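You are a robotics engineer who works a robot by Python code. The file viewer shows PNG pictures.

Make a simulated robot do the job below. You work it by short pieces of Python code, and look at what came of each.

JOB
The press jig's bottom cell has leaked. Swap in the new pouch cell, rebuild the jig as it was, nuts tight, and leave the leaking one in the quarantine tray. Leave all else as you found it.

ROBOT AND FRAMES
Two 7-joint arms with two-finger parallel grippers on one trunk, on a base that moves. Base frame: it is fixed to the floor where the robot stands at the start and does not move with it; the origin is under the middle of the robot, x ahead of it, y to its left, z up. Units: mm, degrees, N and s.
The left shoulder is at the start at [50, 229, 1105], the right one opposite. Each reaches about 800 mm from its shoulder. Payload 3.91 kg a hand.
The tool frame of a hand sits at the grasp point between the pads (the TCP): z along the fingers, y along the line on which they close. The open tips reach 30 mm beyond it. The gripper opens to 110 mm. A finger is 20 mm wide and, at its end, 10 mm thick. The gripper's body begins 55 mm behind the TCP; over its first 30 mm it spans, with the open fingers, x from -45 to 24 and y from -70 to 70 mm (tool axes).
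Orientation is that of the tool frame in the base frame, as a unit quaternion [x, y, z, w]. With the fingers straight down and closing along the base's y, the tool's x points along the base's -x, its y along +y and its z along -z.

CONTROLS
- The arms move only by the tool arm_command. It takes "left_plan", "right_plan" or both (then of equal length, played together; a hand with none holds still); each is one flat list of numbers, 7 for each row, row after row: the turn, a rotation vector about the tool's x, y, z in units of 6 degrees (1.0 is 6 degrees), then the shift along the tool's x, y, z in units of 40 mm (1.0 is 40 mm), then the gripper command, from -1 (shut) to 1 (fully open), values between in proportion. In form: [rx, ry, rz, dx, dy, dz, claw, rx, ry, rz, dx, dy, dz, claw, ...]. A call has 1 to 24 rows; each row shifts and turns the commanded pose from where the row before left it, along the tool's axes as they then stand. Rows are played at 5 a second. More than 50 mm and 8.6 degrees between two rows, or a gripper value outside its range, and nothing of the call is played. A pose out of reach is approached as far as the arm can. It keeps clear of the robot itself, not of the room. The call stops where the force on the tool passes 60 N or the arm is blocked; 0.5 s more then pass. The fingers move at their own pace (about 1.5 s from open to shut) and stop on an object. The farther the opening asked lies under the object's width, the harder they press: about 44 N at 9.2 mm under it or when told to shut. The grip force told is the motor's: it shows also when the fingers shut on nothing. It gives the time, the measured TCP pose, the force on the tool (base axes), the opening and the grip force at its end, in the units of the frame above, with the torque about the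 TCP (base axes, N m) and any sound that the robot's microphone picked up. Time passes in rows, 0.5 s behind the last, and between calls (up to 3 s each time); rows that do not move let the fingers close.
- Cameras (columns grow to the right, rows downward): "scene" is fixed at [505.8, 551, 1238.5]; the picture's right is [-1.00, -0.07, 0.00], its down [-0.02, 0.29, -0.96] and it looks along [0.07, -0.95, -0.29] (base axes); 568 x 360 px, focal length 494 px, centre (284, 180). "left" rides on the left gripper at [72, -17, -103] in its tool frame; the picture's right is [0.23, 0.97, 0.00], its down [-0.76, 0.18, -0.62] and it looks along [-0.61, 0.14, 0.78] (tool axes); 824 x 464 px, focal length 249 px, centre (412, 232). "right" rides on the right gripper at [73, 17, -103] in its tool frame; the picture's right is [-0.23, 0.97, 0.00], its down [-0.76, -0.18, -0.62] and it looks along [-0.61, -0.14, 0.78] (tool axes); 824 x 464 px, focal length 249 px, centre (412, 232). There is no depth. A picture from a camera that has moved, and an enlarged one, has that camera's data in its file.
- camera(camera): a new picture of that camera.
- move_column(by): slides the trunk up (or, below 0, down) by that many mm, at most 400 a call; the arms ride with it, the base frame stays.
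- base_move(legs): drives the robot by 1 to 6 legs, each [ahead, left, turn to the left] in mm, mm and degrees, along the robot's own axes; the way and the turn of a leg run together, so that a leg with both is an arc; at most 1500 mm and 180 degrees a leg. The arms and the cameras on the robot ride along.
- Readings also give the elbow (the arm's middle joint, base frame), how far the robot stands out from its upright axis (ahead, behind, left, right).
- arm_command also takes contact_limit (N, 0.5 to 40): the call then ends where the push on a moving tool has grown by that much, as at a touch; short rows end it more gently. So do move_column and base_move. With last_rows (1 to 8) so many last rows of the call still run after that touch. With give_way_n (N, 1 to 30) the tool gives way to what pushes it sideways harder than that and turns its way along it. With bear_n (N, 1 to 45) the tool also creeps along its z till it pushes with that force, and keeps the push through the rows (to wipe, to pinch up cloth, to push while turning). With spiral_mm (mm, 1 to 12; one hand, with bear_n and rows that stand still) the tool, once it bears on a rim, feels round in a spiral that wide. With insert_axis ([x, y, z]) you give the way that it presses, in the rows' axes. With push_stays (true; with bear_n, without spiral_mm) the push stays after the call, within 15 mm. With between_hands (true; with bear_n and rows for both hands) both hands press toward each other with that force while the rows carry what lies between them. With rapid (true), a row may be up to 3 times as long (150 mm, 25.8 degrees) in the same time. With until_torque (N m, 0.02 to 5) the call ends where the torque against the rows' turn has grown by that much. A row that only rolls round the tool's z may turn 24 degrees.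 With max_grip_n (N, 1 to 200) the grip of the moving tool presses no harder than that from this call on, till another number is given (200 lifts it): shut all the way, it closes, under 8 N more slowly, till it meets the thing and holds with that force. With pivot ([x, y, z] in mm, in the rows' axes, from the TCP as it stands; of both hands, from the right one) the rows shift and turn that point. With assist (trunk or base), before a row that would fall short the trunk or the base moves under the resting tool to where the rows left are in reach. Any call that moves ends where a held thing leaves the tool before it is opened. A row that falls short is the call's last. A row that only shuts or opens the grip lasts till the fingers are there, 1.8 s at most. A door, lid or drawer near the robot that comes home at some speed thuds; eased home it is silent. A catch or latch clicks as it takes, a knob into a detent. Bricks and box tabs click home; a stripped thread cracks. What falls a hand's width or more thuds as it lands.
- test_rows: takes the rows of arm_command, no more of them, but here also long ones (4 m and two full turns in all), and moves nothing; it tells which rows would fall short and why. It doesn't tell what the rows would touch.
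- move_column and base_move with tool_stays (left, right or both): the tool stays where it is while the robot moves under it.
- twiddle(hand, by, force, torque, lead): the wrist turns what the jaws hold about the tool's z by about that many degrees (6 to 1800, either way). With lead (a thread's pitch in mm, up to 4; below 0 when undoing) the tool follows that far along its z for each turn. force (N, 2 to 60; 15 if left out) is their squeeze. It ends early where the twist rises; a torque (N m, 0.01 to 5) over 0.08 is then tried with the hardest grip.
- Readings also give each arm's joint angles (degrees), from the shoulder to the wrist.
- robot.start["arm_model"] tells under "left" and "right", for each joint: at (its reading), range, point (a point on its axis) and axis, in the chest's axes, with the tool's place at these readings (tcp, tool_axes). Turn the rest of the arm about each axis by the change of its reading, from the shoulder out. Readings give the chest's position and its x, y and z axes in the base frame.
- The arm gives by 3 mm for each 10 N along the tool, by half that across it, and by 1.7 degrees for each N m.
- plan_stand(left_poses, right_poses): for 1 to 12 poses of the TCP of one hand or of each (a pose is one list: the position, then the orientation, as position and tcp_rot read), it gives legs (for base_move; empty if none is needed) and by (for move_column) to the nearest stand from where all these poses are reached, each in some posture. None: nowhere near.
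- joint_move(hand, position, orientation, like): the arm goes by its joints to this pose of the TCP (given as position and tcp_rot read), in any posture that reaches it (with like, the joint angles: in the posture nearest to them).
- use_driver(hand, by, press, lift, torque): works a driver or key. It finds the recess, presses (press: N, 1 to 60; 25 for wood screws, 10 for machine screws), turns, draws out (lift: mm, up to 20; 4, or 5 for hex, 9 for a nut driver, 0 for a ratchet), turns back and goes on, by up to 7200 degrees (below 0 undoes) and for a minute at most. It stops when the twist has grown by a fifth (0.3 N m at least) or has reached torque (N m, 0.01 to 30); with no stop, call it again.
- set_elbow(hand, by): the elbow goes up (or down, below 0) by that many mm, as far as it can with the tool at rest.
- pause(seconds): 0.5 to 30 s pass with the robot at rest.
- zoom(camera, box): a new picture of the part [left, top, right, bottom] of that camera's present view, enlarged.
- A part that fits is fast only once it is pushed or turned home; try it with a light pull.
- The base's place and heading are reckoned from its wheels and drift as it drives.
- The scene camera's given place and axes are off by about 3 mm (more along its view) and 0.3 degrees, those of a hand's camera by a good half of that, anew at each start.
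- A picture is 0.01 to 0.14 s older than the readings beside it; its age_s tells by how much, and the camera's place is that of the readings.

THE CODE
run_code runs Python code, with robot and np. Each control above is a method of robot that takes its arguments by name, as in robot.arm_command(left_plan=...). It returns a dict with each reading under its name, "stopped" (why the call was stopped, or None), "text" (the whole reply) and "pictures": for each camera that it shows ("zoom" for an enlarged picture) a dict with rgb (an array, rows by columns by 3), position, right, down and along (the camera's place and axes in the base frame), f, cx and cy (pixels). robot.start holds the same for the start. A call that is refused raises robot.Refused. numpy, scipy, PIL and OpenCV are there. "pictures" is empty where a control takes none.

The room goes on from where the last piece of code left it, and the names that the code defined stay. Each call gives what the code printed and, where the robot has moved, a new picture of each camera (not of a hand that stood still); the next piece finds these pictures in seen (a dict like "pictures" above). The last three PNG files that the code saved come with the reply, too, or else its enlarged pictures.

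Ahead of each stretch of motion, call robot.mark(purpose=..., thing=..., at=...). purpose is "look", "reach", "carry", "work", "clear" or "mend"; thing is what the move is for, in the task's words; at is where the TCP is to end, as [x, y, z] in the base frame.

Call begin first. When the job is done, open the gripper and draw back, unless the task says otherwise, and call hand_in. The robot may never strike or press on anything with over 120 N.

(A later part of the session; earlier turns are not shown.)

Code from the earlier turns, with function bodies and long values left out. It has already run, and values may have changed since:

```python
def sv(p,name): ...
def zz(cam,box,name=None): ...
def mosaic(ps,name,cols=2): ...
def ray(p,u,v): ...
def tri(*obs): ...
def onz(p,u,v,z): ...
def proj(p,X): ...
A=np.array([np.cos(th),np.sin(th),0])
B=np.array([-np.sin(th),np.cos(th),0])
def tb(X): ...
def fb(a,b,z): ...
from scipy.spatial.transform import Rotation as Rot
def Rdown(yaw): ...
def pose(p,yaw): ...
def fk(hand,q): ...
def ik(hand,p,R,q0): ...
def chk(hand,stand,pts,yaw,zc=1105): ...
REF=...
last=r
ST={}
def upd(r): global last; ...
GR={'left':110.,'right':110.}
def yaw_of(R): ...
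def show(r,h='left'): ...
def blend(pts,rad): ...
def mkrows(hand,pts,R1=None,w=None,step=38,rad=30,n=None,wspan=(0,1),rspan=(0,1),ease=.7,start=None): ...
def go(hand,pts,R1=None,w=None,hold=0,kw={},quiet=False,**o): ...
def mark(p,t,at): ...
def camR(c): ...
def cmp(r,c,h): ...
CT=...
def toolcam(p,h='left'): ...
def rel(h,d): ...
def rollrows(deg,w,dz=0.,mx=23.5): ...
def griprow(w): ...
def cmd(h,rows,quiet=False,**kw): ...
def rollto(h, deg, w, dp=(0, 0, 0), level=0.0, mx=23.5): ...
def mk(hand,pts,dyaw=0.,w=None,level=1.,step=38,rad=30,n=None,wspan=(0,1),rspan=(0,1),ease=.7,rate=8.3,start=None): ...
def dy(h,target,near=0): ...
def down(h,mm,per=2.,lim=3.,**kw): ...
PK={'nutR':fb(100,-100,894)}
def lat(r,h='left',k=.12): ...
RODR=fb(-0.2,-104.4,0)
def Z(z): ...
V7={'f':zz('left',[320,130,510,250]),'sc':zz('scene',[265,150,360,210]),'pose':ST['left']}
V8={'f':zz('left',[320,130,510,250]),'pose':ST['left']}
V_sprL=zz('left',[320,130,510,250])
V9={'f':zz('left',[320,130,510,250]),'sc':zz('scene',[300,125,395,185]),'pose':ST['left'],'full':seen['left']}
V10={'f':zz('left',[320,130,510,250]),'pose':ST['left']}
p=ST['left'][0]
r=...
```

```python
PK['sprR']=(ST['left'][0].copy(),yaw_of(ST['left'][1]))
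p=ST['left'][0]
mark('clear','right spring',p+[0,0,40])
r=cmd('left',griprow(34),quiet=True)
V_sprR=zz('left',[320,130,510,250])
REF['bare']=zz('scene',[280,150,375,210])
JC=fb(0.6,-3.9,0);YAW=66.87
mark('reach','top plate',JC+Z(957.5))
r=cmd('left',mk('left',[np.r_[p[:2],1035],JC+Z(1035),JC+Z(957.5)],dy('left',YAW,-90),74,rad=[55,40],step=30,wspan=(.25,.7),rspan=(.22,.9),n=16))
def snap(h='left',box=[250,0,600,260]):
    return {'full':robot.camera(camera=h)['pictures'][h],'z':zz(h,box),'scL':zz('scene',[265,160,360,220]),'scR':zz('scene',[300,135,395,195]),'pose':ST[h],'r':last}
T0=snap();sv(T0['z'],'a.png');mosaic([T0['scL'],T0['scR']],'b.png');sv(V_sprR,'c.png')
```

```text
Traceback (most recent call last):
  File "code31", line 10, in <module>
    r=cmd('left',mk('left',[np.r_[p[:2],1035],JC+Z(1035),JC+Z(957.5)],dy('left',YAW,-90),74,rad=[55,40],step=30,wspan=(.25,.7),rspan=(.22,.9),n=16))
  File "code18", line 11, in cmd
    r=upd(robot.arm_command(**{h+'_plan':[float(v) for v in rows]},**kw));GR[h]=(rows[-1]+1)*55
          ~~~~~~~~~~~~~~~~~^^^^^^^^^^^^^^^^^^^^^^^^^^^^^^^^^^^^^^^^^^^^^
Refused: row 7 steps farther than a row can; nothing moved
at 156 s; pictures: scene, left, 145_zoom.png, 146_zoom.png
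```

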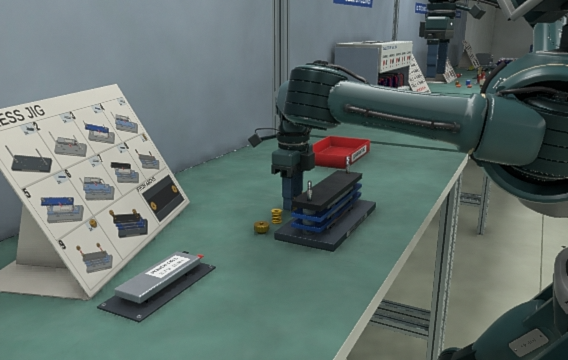

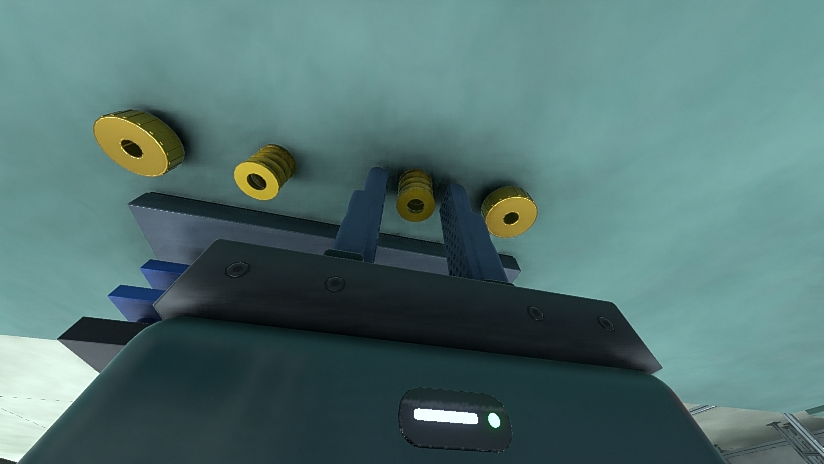

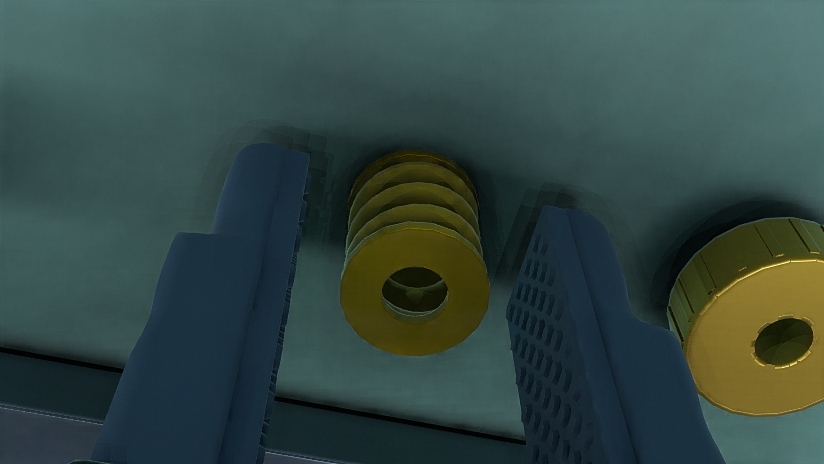

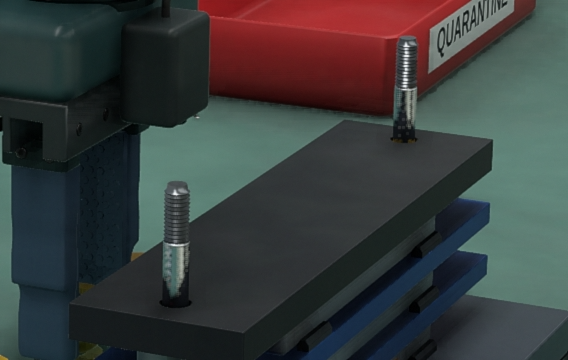

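```python
p=ST['left'][0]
r=cmd('left',mk('left',[np.r_[p[:2],1005],JC+Z(1005),JC+Z(957.5)],dy('left',YAW,-90),74,rad=[40,28],step=30,wspan=(.25,.65),rspan=(.1,.9)))
def snap(h='left',box=[250,0,600,260]):
    return {'full':robot.camera(camera=h)['pictures'][h],'z':zz(h,box),'scL':zz('scene',[265,160,360,220]),'scR':zz('scene',[300,135,395,195]),'pose':ST[h],'r':last}
T0=snap();sv(T0['z'],'a.png');mosaic([T0['scL'],T0['scR']],'b.png')
```

```text
t=159.8 left abz=[ -1.   -4.  960.3] yaw=66.84 tilt(a,b)=(0.06,0.10) F(a,b,z)=(-0.1,0.3,0.1) T=(-0.02,0.02,0.02) w=74.5 g=0.0 q=[102.4, 27.2, -96.1, 105.8, -79.4, 86.7, -12.5] chest z=1103.7 stop=None
    ["left joints allow a turn about the tool's z of: [160.0, -210.0]"]
at 160 s; pictures: scene, left, a.png, b.png
```

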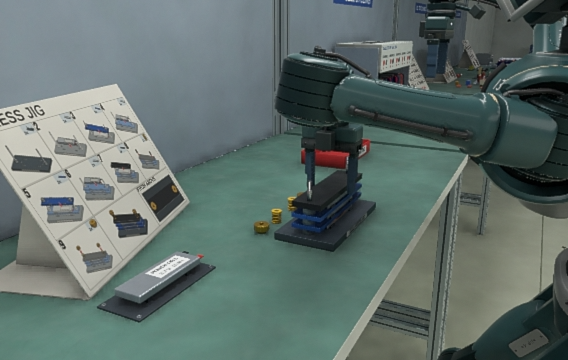

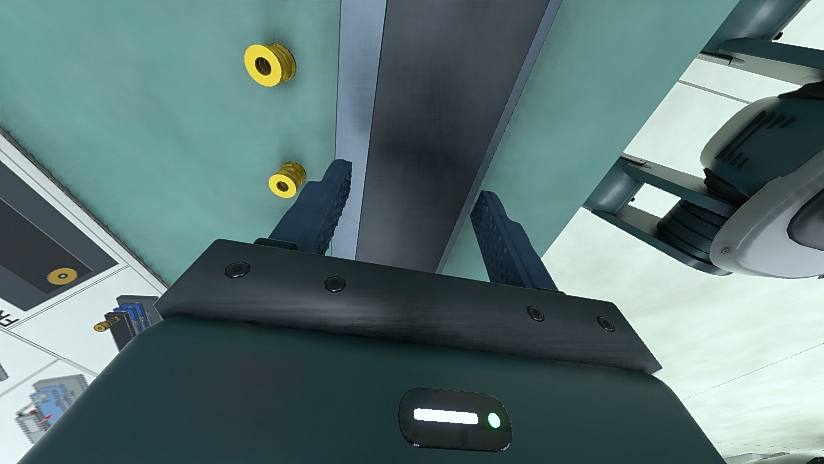

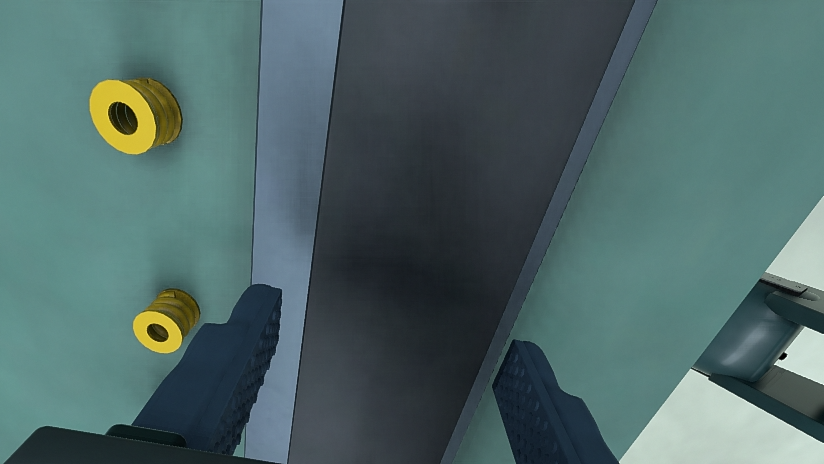

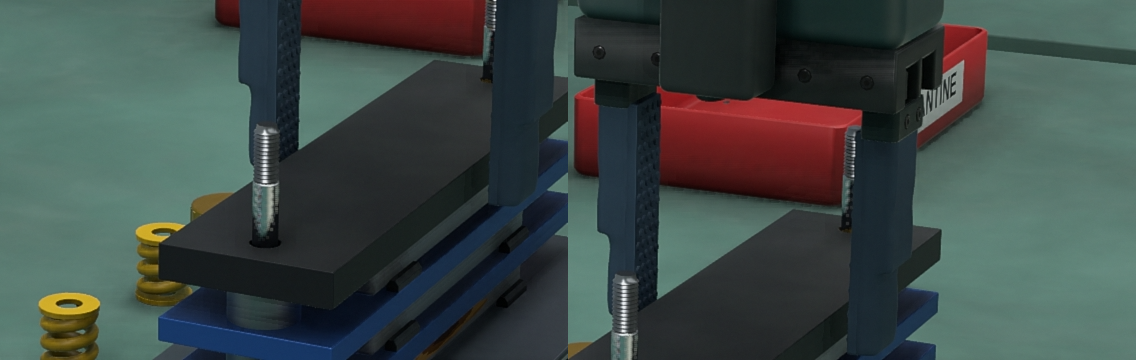

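```python
import cv2
from scipy.ndimage import map_coordinates, gaussian_filter
def edgefit(p,a,b,hw=6,n=40,sign=0,sig=1.0):
    im=np.asarray(p['rgb']).astype(float);im=gaussian_filter(im,(sig,sig,0))
    a=np.array(a,float);b=np.array(b,float);d=(b-a)/np.linalg.norm(b-a);nn=np.array([d[1],-d[0]]);s=np.arange(-hw,hw+.01,.25);out=[]
    for t in np.linspace(0,1,n):
        c=a+(b-a)*t;P=c+s[:,None]*nn
        v=np.stack([map_coordinates(im[...,k],[P[:,1]-.5,P[:,0]-.5],order=1,mode='nearest') for k in range(3)],1)
        g=np.gradient(v,axis=0);g=np.linalg.norm(g,axis=1) if sign==0 else np.maximum(sign*g.sum(1),0)
        i=np.argmax(g);m=(g>.7*g[i])&(abs(s-s[i])<2.5)
        if g[i]>0: out.append((t,(s[m]*g[m]).sum()/g[m].sum()))
    o=np.array(out);k=np.ones(len(o),bool)
    for _ in range(4):
        co=np.polyfit(o[k,0],o[k,1],1);res=o[:,1]-np.polyval(co,o[:,0]);k=abs(res)<max(.4,2*np.median(abs(res)))
    return a+nn*co[1],b+nn*(co[0]+co[1]),float(np.std(res[k]))
def plate_in_tool(p,e1,e2,width=None,z=None,h='left',signs=(0,0),hw=6):
    tc=toolcam(p,h);E=[edgefit(p,*e,sign=s,hw=hw) for e,s in zip((e1,e2),signs)]
    def at(z):
        o=[]
        for a,b,s in E:
            P=[]
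            for q in (a,b):
                oo,d=ray(tc,*q);P.append(oo+d*(z-oo[2])/d[2])
            k=(P[1][1]-P[0][1])/(P[1][0]-P[0][0]);o.append((P[0][1]-k*P[0][0],np.degrees(np.arctan(k))))
        return np.array(o)
    if z is None:
        w0=np.diff(at(0)[:,0])[0];w1=np.diff(at(30)[:,0])[0];z=30*(width-w0)/(w1-w0)
    o=at(z);print('z %.1f  y at x=0: %.2f %.2f mid %.2f width %.2f  slopes %.2f %.2f  fit %.2f %.2f'%(z,o[0,0],o[1,0],o[:,0].mean(),o[1,0]-o[0,0],o[0,1],o[1,1],E[0][2],E[1][2]))
    return z,o
for z in (19.5,22): plate_in_tool(T0['z'],((344,10),(289,455)),((632,10),(444,455)),z=z)
for k in ('scL',):
    p,R=T0['pose'];print([proj(T0[k],p+R.apply([-10,y,30])) for y in (37.2,-37.2)], proj(T0[k],JC+Z(938.3)+R.apply([-115,29,0])), proj(T0[k],JC+Z(938.3)+R.apply([-115,-29,0])))
print(tb(T0['full']['position']-T0['pose'][1].apply(CT['left'][0])))
t,Rf,_=fk('left',last['left_joint angles']);print(tb(np.array(last['chest position'])+np.array(last['chest axes']).T@t))
```

```text
z 19.5  y at x=0: -28.26 29.62 mid 0.68 width 57.87  slopes -0.24 -0.28  fit 0.10 0.10
z 22.0  y at x=0: -28.48 30.57 mid 1.05 width 59.05  slopes -0.24 -0.28  fit 0.10 0.10
[array([486.61, 197.81]), array([278.48, 165.36])] [332.57 267.33] [157.65 237.43]
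[ -1.1  -5.5 958.9]
[ -1.1  -4.1 959. ]
at 160 s; pictures: none, as the robot has not moved
```

```python
LOG=[]
def fused(h='left',pr=True):
    c=robot.camera(camera=h)['pictures'][h];r=last
    p=np.array(r[h+'_position']);R=Rot.from_quat(r[h+'_tcp_rot'])
    Rc=camR(c)*CT[h][1].inv();t,Rf,_=fk(h,r[h+'_joint angles']);Ra=np.array(r['chest axes']).T
    Rf=Rot.from_matrix(Ra@Rf);pf=np.array(r['chest position'])+Ra@t
    Rm=Rot.concatenate([R,Rc,Rf]).mean();pc=c['position']-Rm.apply(CT[h][0])
    LOG.append((h,p,pc,pf))
    pm=(p+pc+pf)/3
    if pr: 
        def tl(R): z=R.apply([0,0,1]);return np.array([np.degrees(z@A),np.degrees(z@B),yaw_of(R)])
        print('   read',tb(p),'cam',tb(pc),'fk',tb(pf),'mean',tb(pm),'| rot',tl(R),tl(Rc),tl(Rf))
    ST[h]=(pm,Rm);return pm,Rm
r=cmd('left',[0,0,0,0,-1.0/40,1.8/40,66/55-1]+griprow(0)+griprow(0)*2);fused()
T1=snap();sv(T1['z'],'a.png');mosaic([T1['scL'],T1['scR']],'b.png')
plate_in_tool(T1['z'],((344,10),(315,250)),((632,10),(510,300)),width=58)
```

```text
t=160.9 left abz=[  2.   -4.9 958.3] yaw=66.84 tilt(a,b)=(-0.10,0.06) F(a,b,z)=(-0.6,-0.2,-0.2) T=(-0.03,-0.03,0.03) w=57.5 g=43.8 q=[102.3, 27.1, -96.1, 105.4, -79.6, 86.7, -12.8] chest z=1103.7 stop=None
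    ["left joints allow a turn about the tool's z of: [160.0, -210.0]"]
   read [  2.   -4.9 958.3] cam [  2.1  -4.7 957.7] fk [  1.1  -4.3 958.7] mean [  1.7  -4.6 958.2] | rot [-0.1   0.06 66.84] [-0.06 -0.06 66.68] [ 0.04  0.01 66.68]
z 15.9  y at x=0: -27.70 30.30 mid 1.30 width 58.00  slopes -0.23 -0.71  fit 0.12 0.14
at 161 s; pictures: scene, left, a.png, b.png
```

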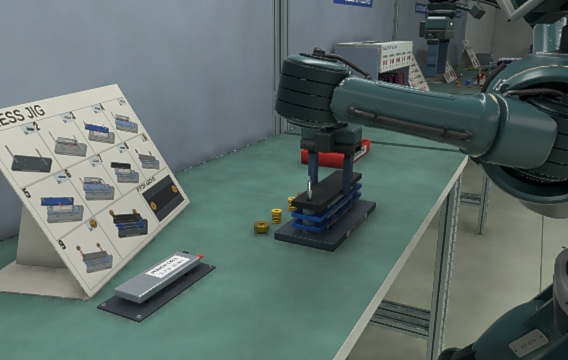

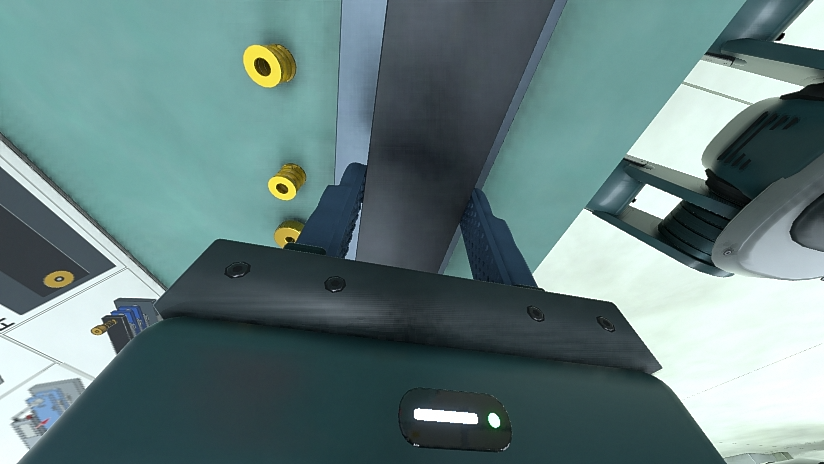

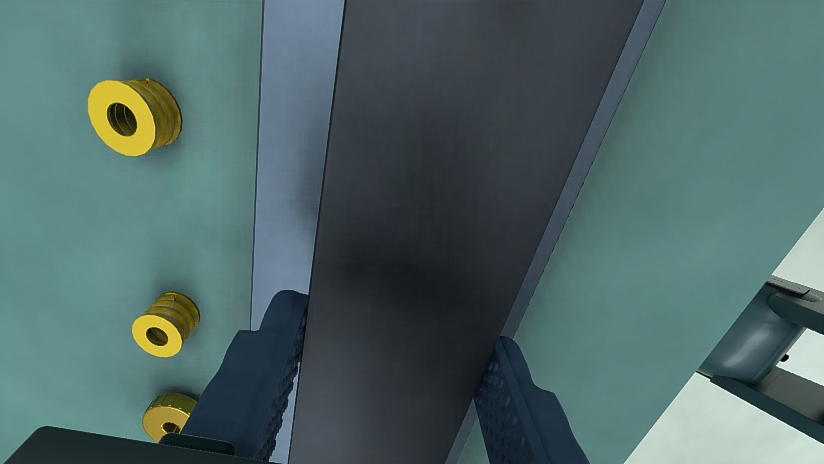

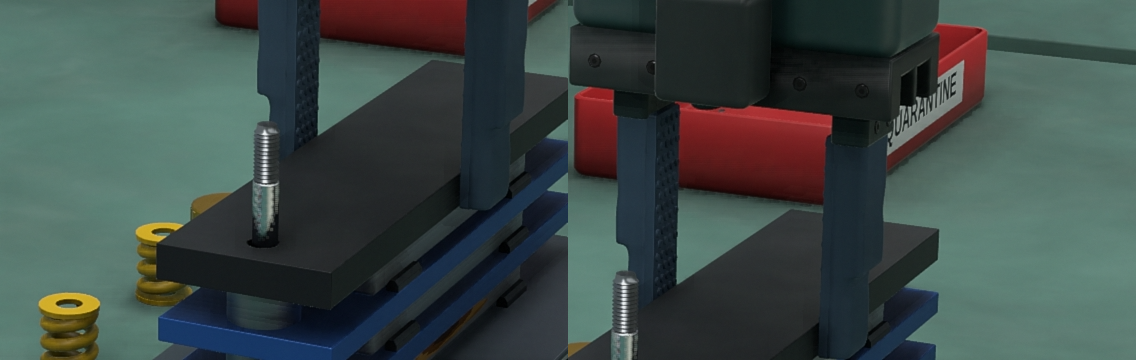

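```python
def line(h,dp,per,w=None,lead=None):
    # straight rows along dp (base axes); 'lead' is a small sideways step done in the first row
    R=ST[h][1];d=R.inv().apply(np.array(dp,float));n=int(np.ceil(np.linalg.norm(d)/per));w=GR[h] if w is None else w
    rows=[]
    for k in range(n):
        e=d/n+(R.inv().apply(lead) if (k==0 and lead is not None) else 0)
        rows+=[0,0,0]+list(e/40)+[w/55-1]
    return rows
PK['top']=fb(-100,262,890)
mark('carry','top plate',PK['top'])
r=cmd('left',line('left',Z(61),10,lead=-0.5*A),contact_limit=20);fused()
T2=snap();sv(T2['z'],'a.png');T2['scL']=zz('scene',[265,140,360,200]);T2['scR']=zz('scene',[300,125,395,185]);mosaic([T2['scL'],T2['scR']],'b.png')
print(robot.test_rows(left_plan=mk('left',[ST['left'][0]+Z(12),fb(-100,262,1030),fb(-100,262,896)],0,rad=[10,60]))['text'])
```

```text
t=163.7 left abz=[   2.   -5. 1019.] yaw=66.84 tilt(a,b)=(-0.10,0.06) F(a,b,z)=(0.0,0.0,-3.1) T=(0.01,0.03,-0.03) w=57.5 g=43.5 q=[107.4, 26.6, -91.4, 102.6, -73.3, 92.9, -14.0] chest z=1103.7 stop=None
    ["left joints allow a turn about the tool's z of: [160.0, -220.0]"]
   read [   2.   -5. 1019.] cam [   1.    -5.2 1019.2] fk [   0.4   -4.7 1019.3] mean [   1.1   -5.  1019.2] | rot [-0.1   0.06 66.84] [-0.02 -0.05 66.66] [-0.14  0.04 66.67]
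every row is in reach
at 164 s; pictures: scene, left, a.png, b.png
```

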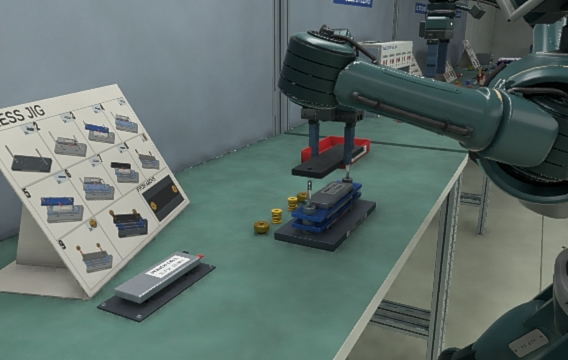

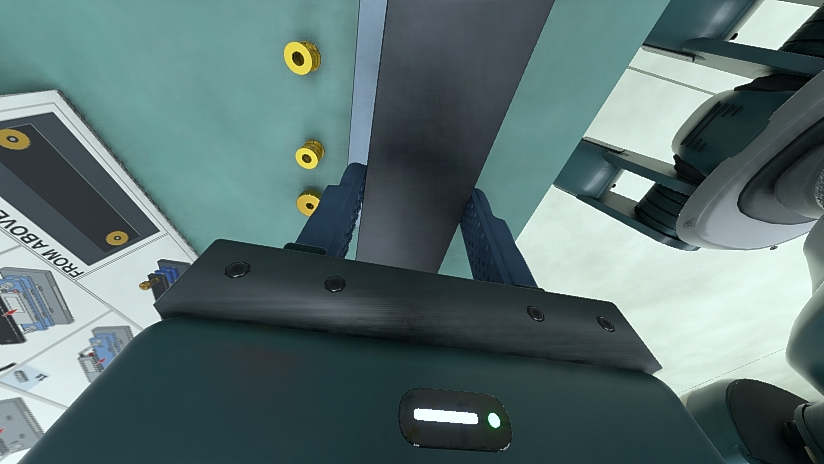

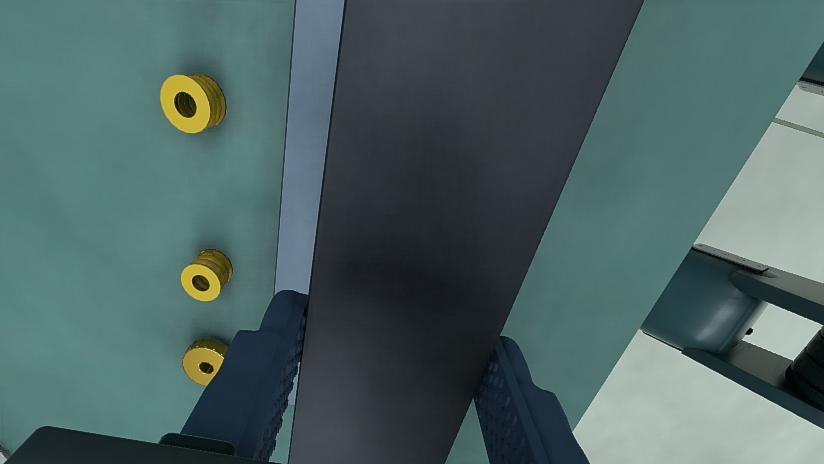

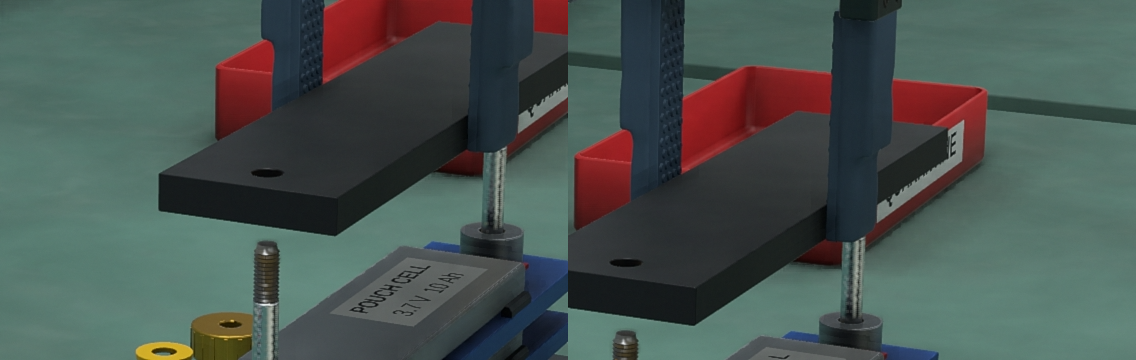

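```python
r=cmd('left',mk('left',[ST['left'][0]+Z(12),fb(-100,262,1030),fb(-100,262,897)],0,rad=[10,70],step=36,level=.5))
if not r['stopped']: r=down('left',14,lim=4)
fused()
sv(zz('left',[250,0,600,260]),'a.png');sv(zz('scene',[290,230,450,340]),'b.png');REF['cell3']=zz('scene',[275,160,380,230]);sv(REF['cell3'],'c.png')
```

```text
t=167.3 left abz=[-101.6  262.6  896.3] yaw=66.90 tilt(a,b)=(-0.10,0.06) F(a,b,z)=(-0.4,-0.6,-3.2) T=(0.01,0.00,0.02) w=57.5 g=43.8 q=[93.5, 86.0, -97.5, 133.3, -92.6, 86.9, -42.8] chest z=1104.4 stop=None
    ["left joints allow a turn about the tool's z of: [130.0, -210.0]"]
t=168.9 left abz=[-100.   264.3  890.2] yaw=66.84 tilt(a,b)=(0.06,0.10) F(a,b,z)=(-0.4,0.0,-2.3) T=(-0.02,-0.04,-0.04) w=57.5 g=43.3 q=[92.4, 85.9, -98.0, 133.0, -93.7, 85.8, -43.0] chest z=1104.3 stop=stopped in row 6 (left hand): the force on the tool changed by as much as was asked; the commanded pose now lies on the row's line, as far along as the tool got
    ["left joints allow a turn about the tool's z of: [130.0, -210.0]", "stopped in row 6 (left hand): the force on the tool changed by as much as was asked; the commanded pose now lies on the row's line, as far along as the tool got"]
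   read [-100.   264.3  890.2] cam [-99.5 262.1 891.2] fk [-100.   263.   889.9] mean [-99.8 263.1 890.4] | rot [ 0.06  0.1  66.84] [ 0.02 -0.   66.74] [-0.02  0.   66.67]
at 169 s; pictures: scene, left, a.png, b.png, c.png
```

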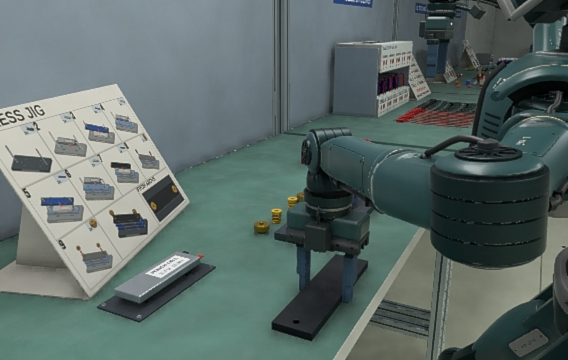

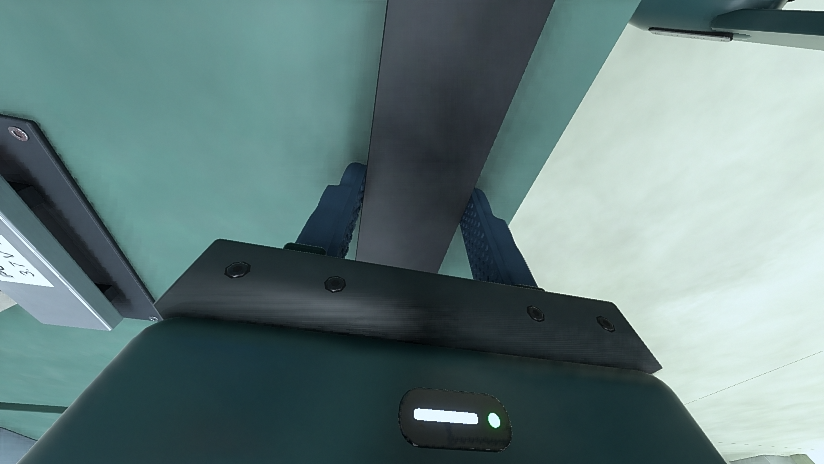

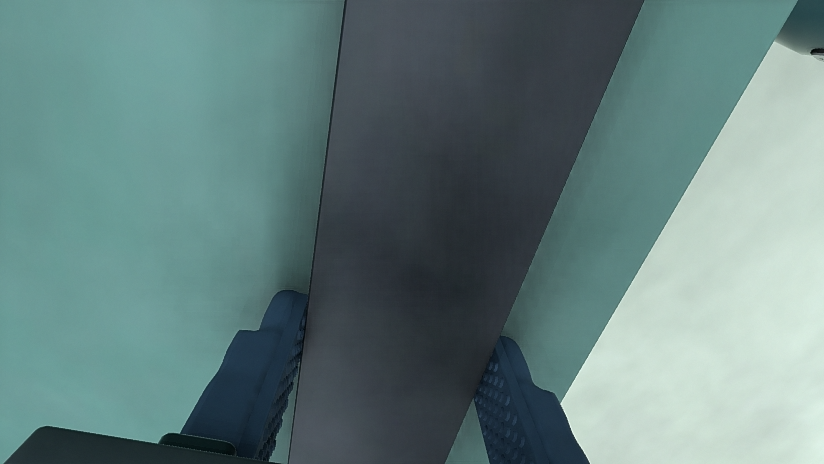

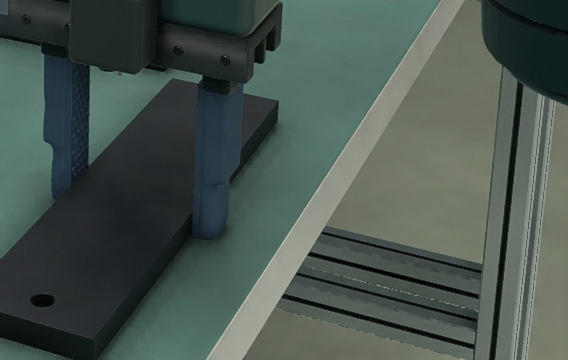

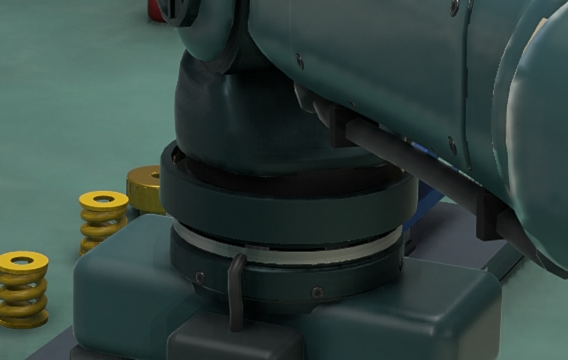

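```python
PK['top']=(ST['left'][0].copy(),ST['left'][1])
def snap2(box,sbox): return {'full':robot.camera(camera='left')['pictures']['left'],'z':zz('left',box),'c':zz('left',[250,0,600,260]),'sc':zz('scene',sbox),'pose':ST['left']}
TP0=snap2([0,100,200,345],[262,255,395,345])
p=ST['left'][0]
mark('clear','top plate',p+Z(40))
r=cmd('left',griprow(74),quiet=True)
TP1=snap2([0,100,200,345],[262,255,395,345])
mark('reach','upper blue plate with its cell',JC+Z(936.5))
r=cmd('left',mk('left',[np.r_[p[:2],1032],JC+Z(1032),JC+Z(936.5)],dy('left',YAW),74,rad=[90,40],step=40));fused()
B0=snap();sv(B0['z'],'a.png');mosaic([B0['scL'],zz('scene',[300,160,395,220]),TP0['sc'],TP1['sc']],'b.png')
```

```text
t=173.3 left abz=[  1.3  -4.8 937.2] yaw=66.84 tilt(a,b)=(0.06,0.10) F(a,b,z)=(-0.1,0.5,-0.1) T=(0.03,0.03,-0.02) w=73.7 g=0.1 q=[96.7, 27.4, -94.0, 105.8, -84.5, 87.6, -12.1] chest z=1107.3 stop=None
    ["left joints allow a turn about the tool's z of: [160.0, -180.0]"]
   read [  1.3  -4.8 937.2] cam [  1.9  -4.7 938.1] fk [  1.2  -3.5 938. ] mean [  1.5  -4.3 937.8] | rot [ 0.06  0.1  66.84] [ 0.03  0.02 66.75] [-0.04  0.08 66.72]
at 173 s; pictures: scene, left, a.png, b.png
```

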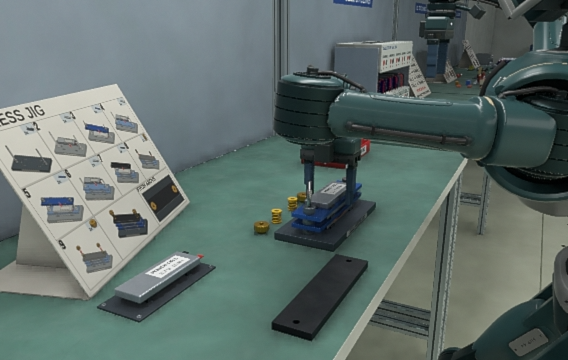

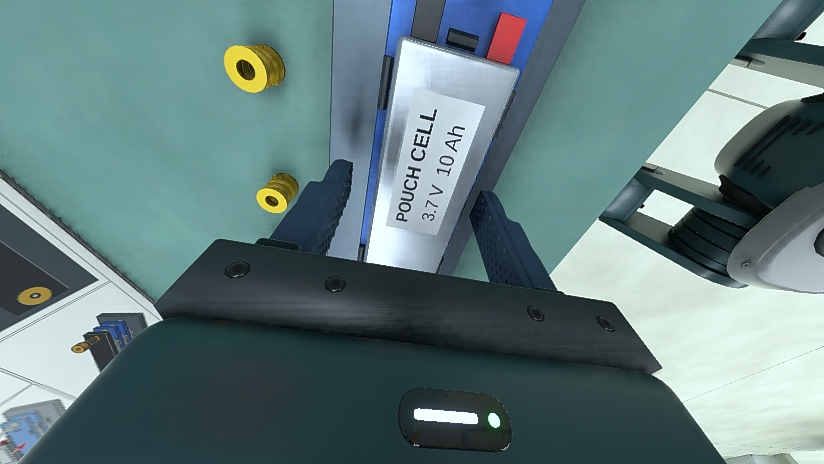

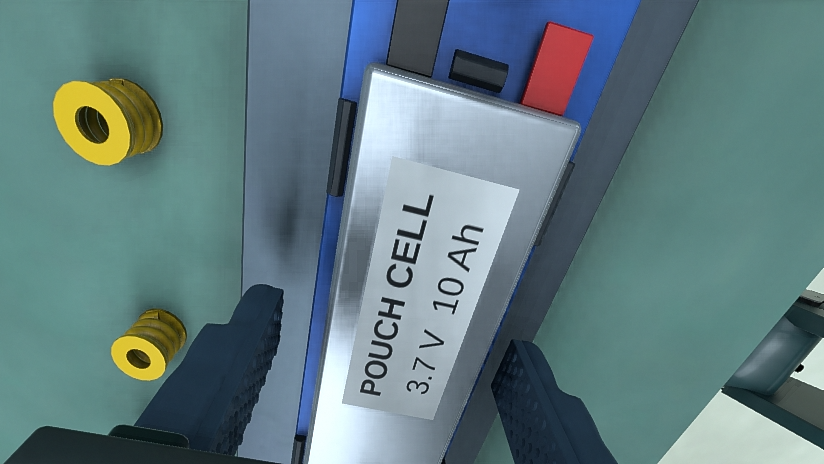

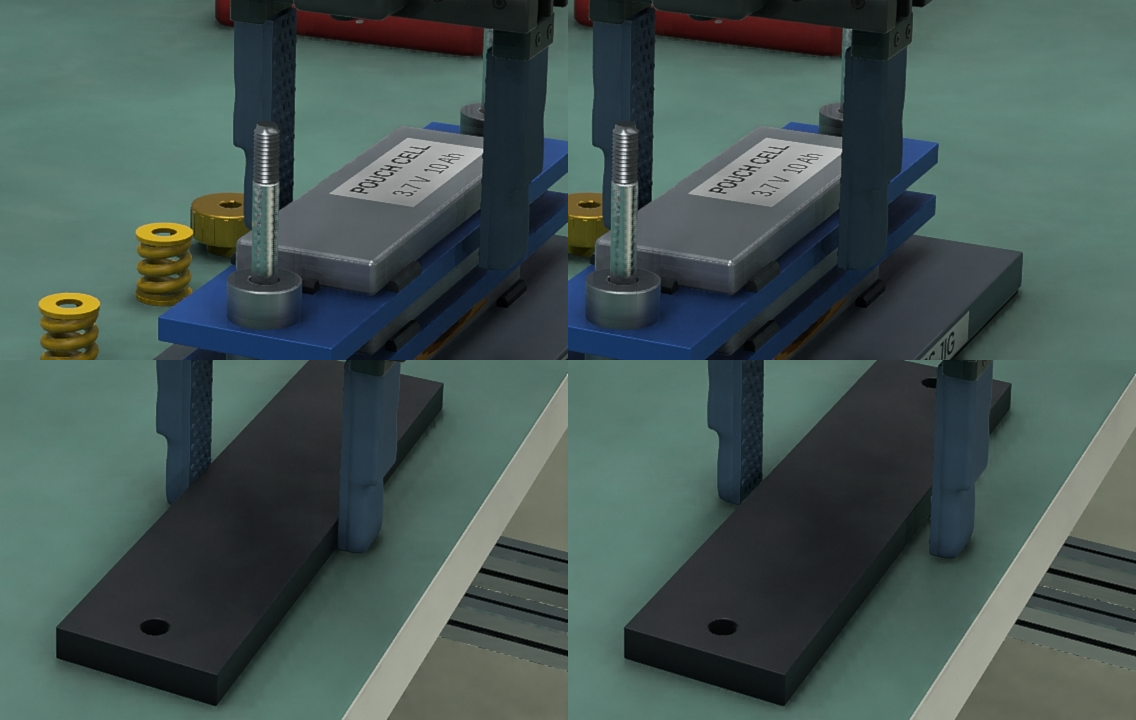

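```python
r=cmd('left',[0,0,0,0,0.5/40,0.3/40,66/55-1]+griprow(0));fused()
B1=snap()
PK['b2']=fb(-2,262,889)
mark('carry','upper blue plate with its cell',PK['b2'])
if r['left_gripper_width']>55 and np.linalg.norm(r['left_force'])<10:
    r=cmd('left',line('left',Z(80),10,lead=lat(r)),contact_limit=20);fused()
B2=snap();B2['scL']=zz('scene',[265,140,360,200]);B2['scR']=zz('scene',[300,125,395,185])
sv(B1['z'],'a.png');sv(B2['z'],'b.png');mosaic([B1['scL'],B1['scR'],B2['scL'],B2['scR']],'c.png')
```

```text
t=174.7 left abz=[  0.8  -5.  937.1] yaw=66.84 tilt(a,b)=(0.06,0.10) F(a,b,z)=(-0.5,-0.3,-0.9) T=(-0.01,-0.02,0.02) w=57.6 g=43.8 q=[96.7, 27.3, -94.0, 105.9, -84.5, 87.6, -12.0] chest z=1107.3 stop=None
    ["left joints allow a turn about the tool's z of: [160.0, -180.0]"]
   read [  0.8  -5.  937.1] cam [  3.1  -5.1 937.9] fk [  0.4  -4.2 937.9] mean [  1.4  -4.7 937.6] | rot [ 0.06  0.1  66.84] [-0.02  0.01 66.69] [-0.04  0.1  66.62]
t=178.3 left abz=[   0.2   -4.6 1016.3] yaw=66.84 tilt(a,b)=(-0.10,0.06) F(a,b,z)=(0.9,0.0,-3.9) T=(-0.02,0.05,0.01) w=57.6 g=44.0 q=[103.6, 26.7, -87.8, 103.0, -76.1, 95.3, -13.0] chest z=1107.3 stop=None
    ["left joints allow a turn about the tool's z of: [160.0, -190.0]"]
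   read [   0.2   -4.6 1016.3] cam [   1.8   -4.7 1018.2] fk [  -0.2   -4.5 1017.5] mean [   0.6   -4.6 1017.3] | rot [-0.1   0.06 66.84] [ 0.   -0.11 66.61] [-0.16 -0.01 66.71]
at 178 s; pictures: scene, left, a.png, b.png, c.png
```

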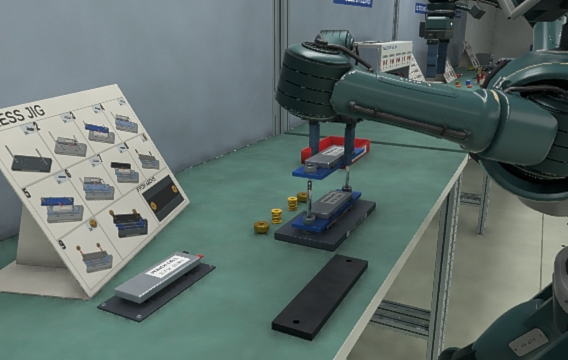

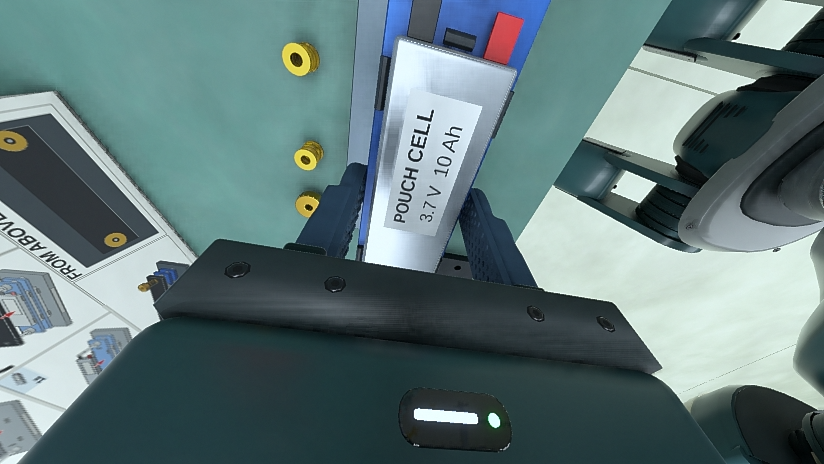

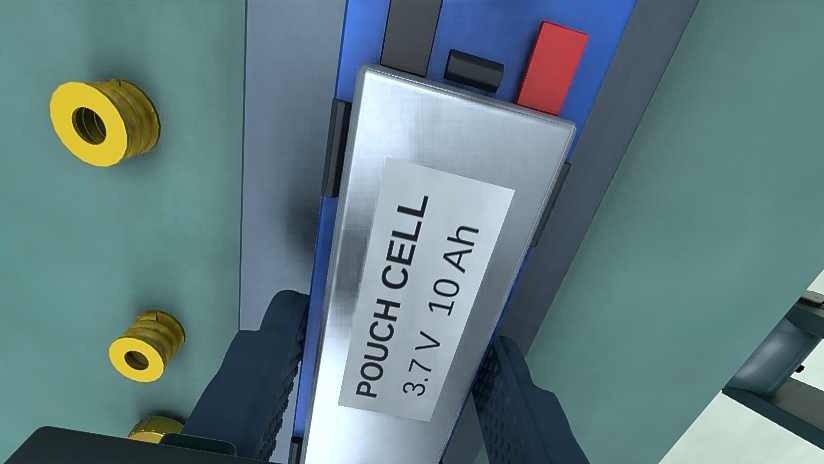

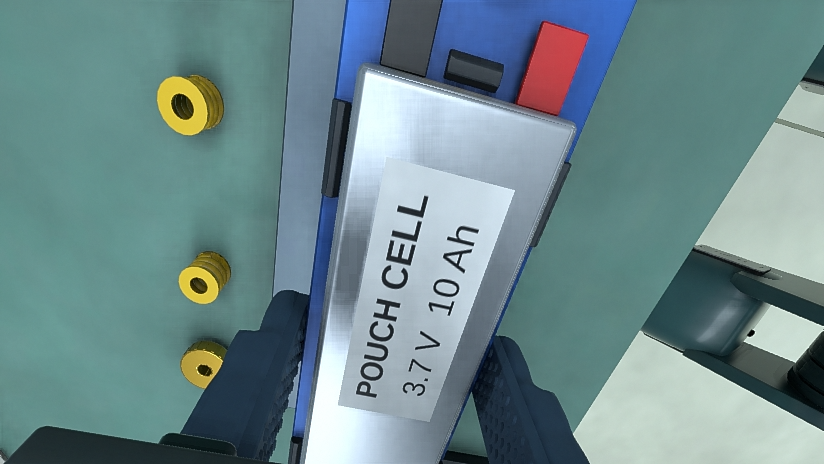

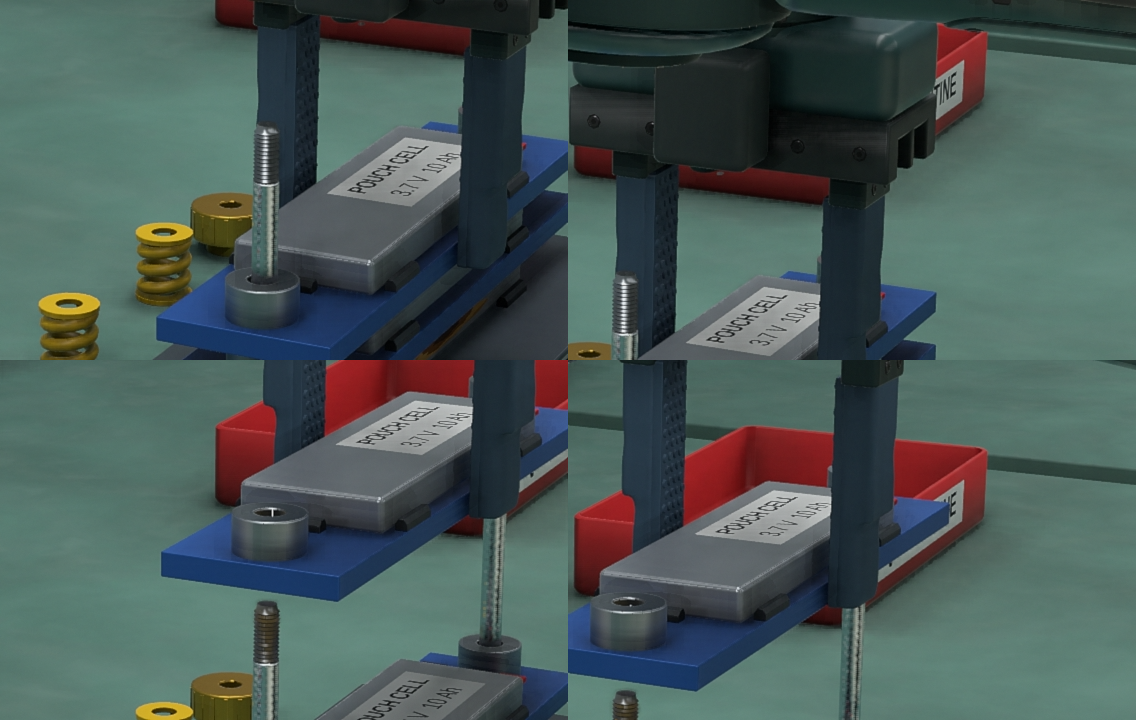

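```python
r=cmd('left',mk('left',[ST['left'][0]+Z(14),fb(-2,264,1032),fb(-2,264,896)],0,rad=[12,38],step=34,level=.5))
if not r['stopped']: r=down('left',14,lim=4.5)
fused()
BP0=snap2([0,60,250,300],[205,235,345,335])
sv(BP0['c'],'a.png');sv(BP0['sc'],'b.png')
```

```text
t=182.0 left abz=[ -1.8 265.  894.3] yaw=66.84 tilt(a,b)=(-0.10,0.06) F(a,b,z)=(0.0,-0.3,-5.0) T=(0.02,0.02,0.03) w=57.6 g=44.2 q=[87.8, 70.9, -91.8, 112.1, -92.1, 86.7, -48.9] chest z=1107.7 stop=None
    ["left joints allow a turn about the tool's z of: [120.0, -220.0]"]
t=183.6 left abz=[ -1.3 264.5 890.9] yaw=66.84 tilt(a,b)=(0.06,0.10) F(a,b,z)=(-0.6,1.2,-2.6) T=(-0.03,-0.05,-0.03) w=57.6 g=43.6 q=[87.2, 70.9, -91.9, 112.1, -92.6, 86.1, -48.9] chest z=1107.6 stop=stopped in row 5 (left hand): the force on the tool changed by as much as was asked; the commanded pose now lies on the row's line, as far along as the tool got
    ["left joints allow a turn about the tool's z of: [120.0, -220.0]", "stopped in row 5 (left hand): the force on the tool changed by as much as was asked; the commanded pose now lies on the row's line, as far along as the tool got"]
   read [ -1.3 264.5 890.9] cam [ -0.4 264.3 890. ] fk [ -1.6 264.  889.9] mean [ -1.1 264.2 890.3] | rot [ 0.06  0.1  66.84] [ 0.03 -0.02 66.7 ] [ 0.04  0.   66.69]
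at 184 s; pictures: scene, left, a.png, b.png
```

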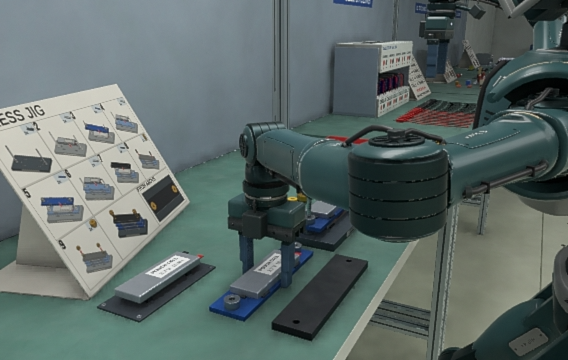

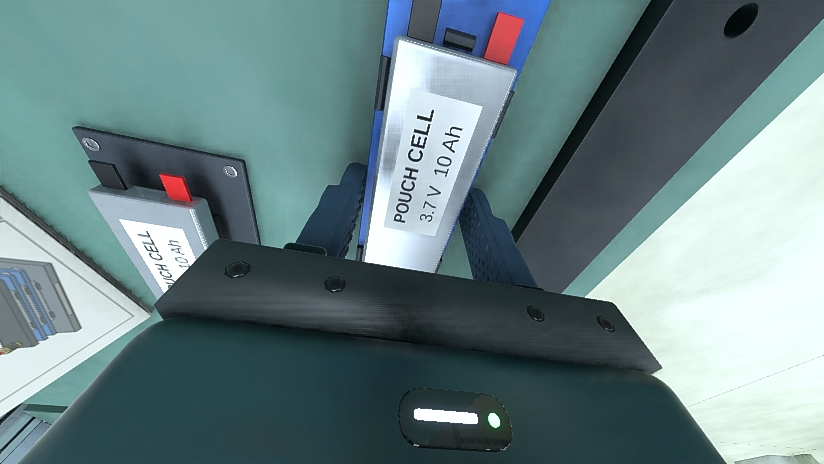

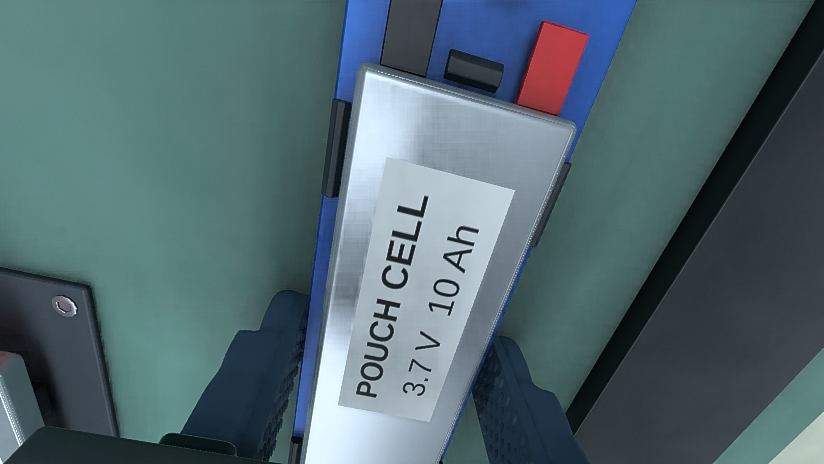

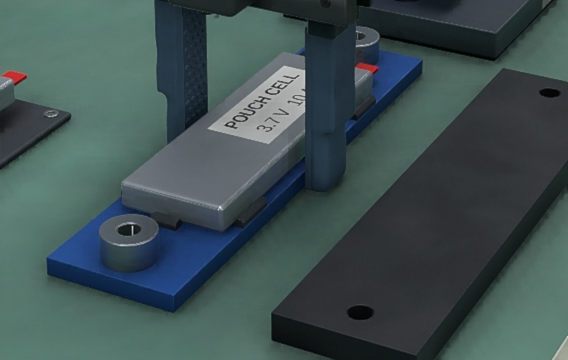

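```python
PK['b2']=(ST['left'][0].copy(),ST['left'][1])
p=ST['left'][0]
mark('clear','upper blue plate with its cell',p+Z(40))
r=cmd('left',griprow(74),quiet=True)
BP1=snap2([0,60,250,300],[205,235,345,335])
JC=fb(0.5,-4.3,0)
mark('reach','lower blue plate with its cell',JC+Z(917))
r=cmd('left',mk('left',[np.r_[p[:2],1032],JC+Z(1032),JC+Z(916.8)],dy('left',YAW),73,rad=[80,45],step=40));fused()
C0=snap();C0['sc']=zz('scene',[280,185,375,245]);sv(C0['z'],'a.png');mosaic([C0['scL'],C0['sc']],'b.png');sv(BP1['c'],'c.png')
```

```text
t=187.9 left abz=[ -1.1  -4.7 915.6] yaw=66.90 tilt(a,b)=(0.10,-0.06) F(a,b,z)=(-0.5,-0.8,-0.7) T=(0.00,-0.01,0.00) w=73.3 g=0.1 q=[91.7, 27.6, -92.0, 106.6, -89.0, 88.3, -11.1] chest z=1105.9 stop=None
    ["left joints allow a turn about the tool's z of: [160.0, -180.0]"]
   read [ -1.1  -4.7 915.6] cam [ -1.5  -6.4 916.2] fk [ -0.4  -4.7 915.7] mean [ -1.   -5.3 915.8] | rot [ 0.1  -0.06 66.9 ] [ 0.15 -0.07 66.78] [ 0.12 -0.08 66.83]
at 188 s; pictures: scene, left, a.png, b.png, c.png
```

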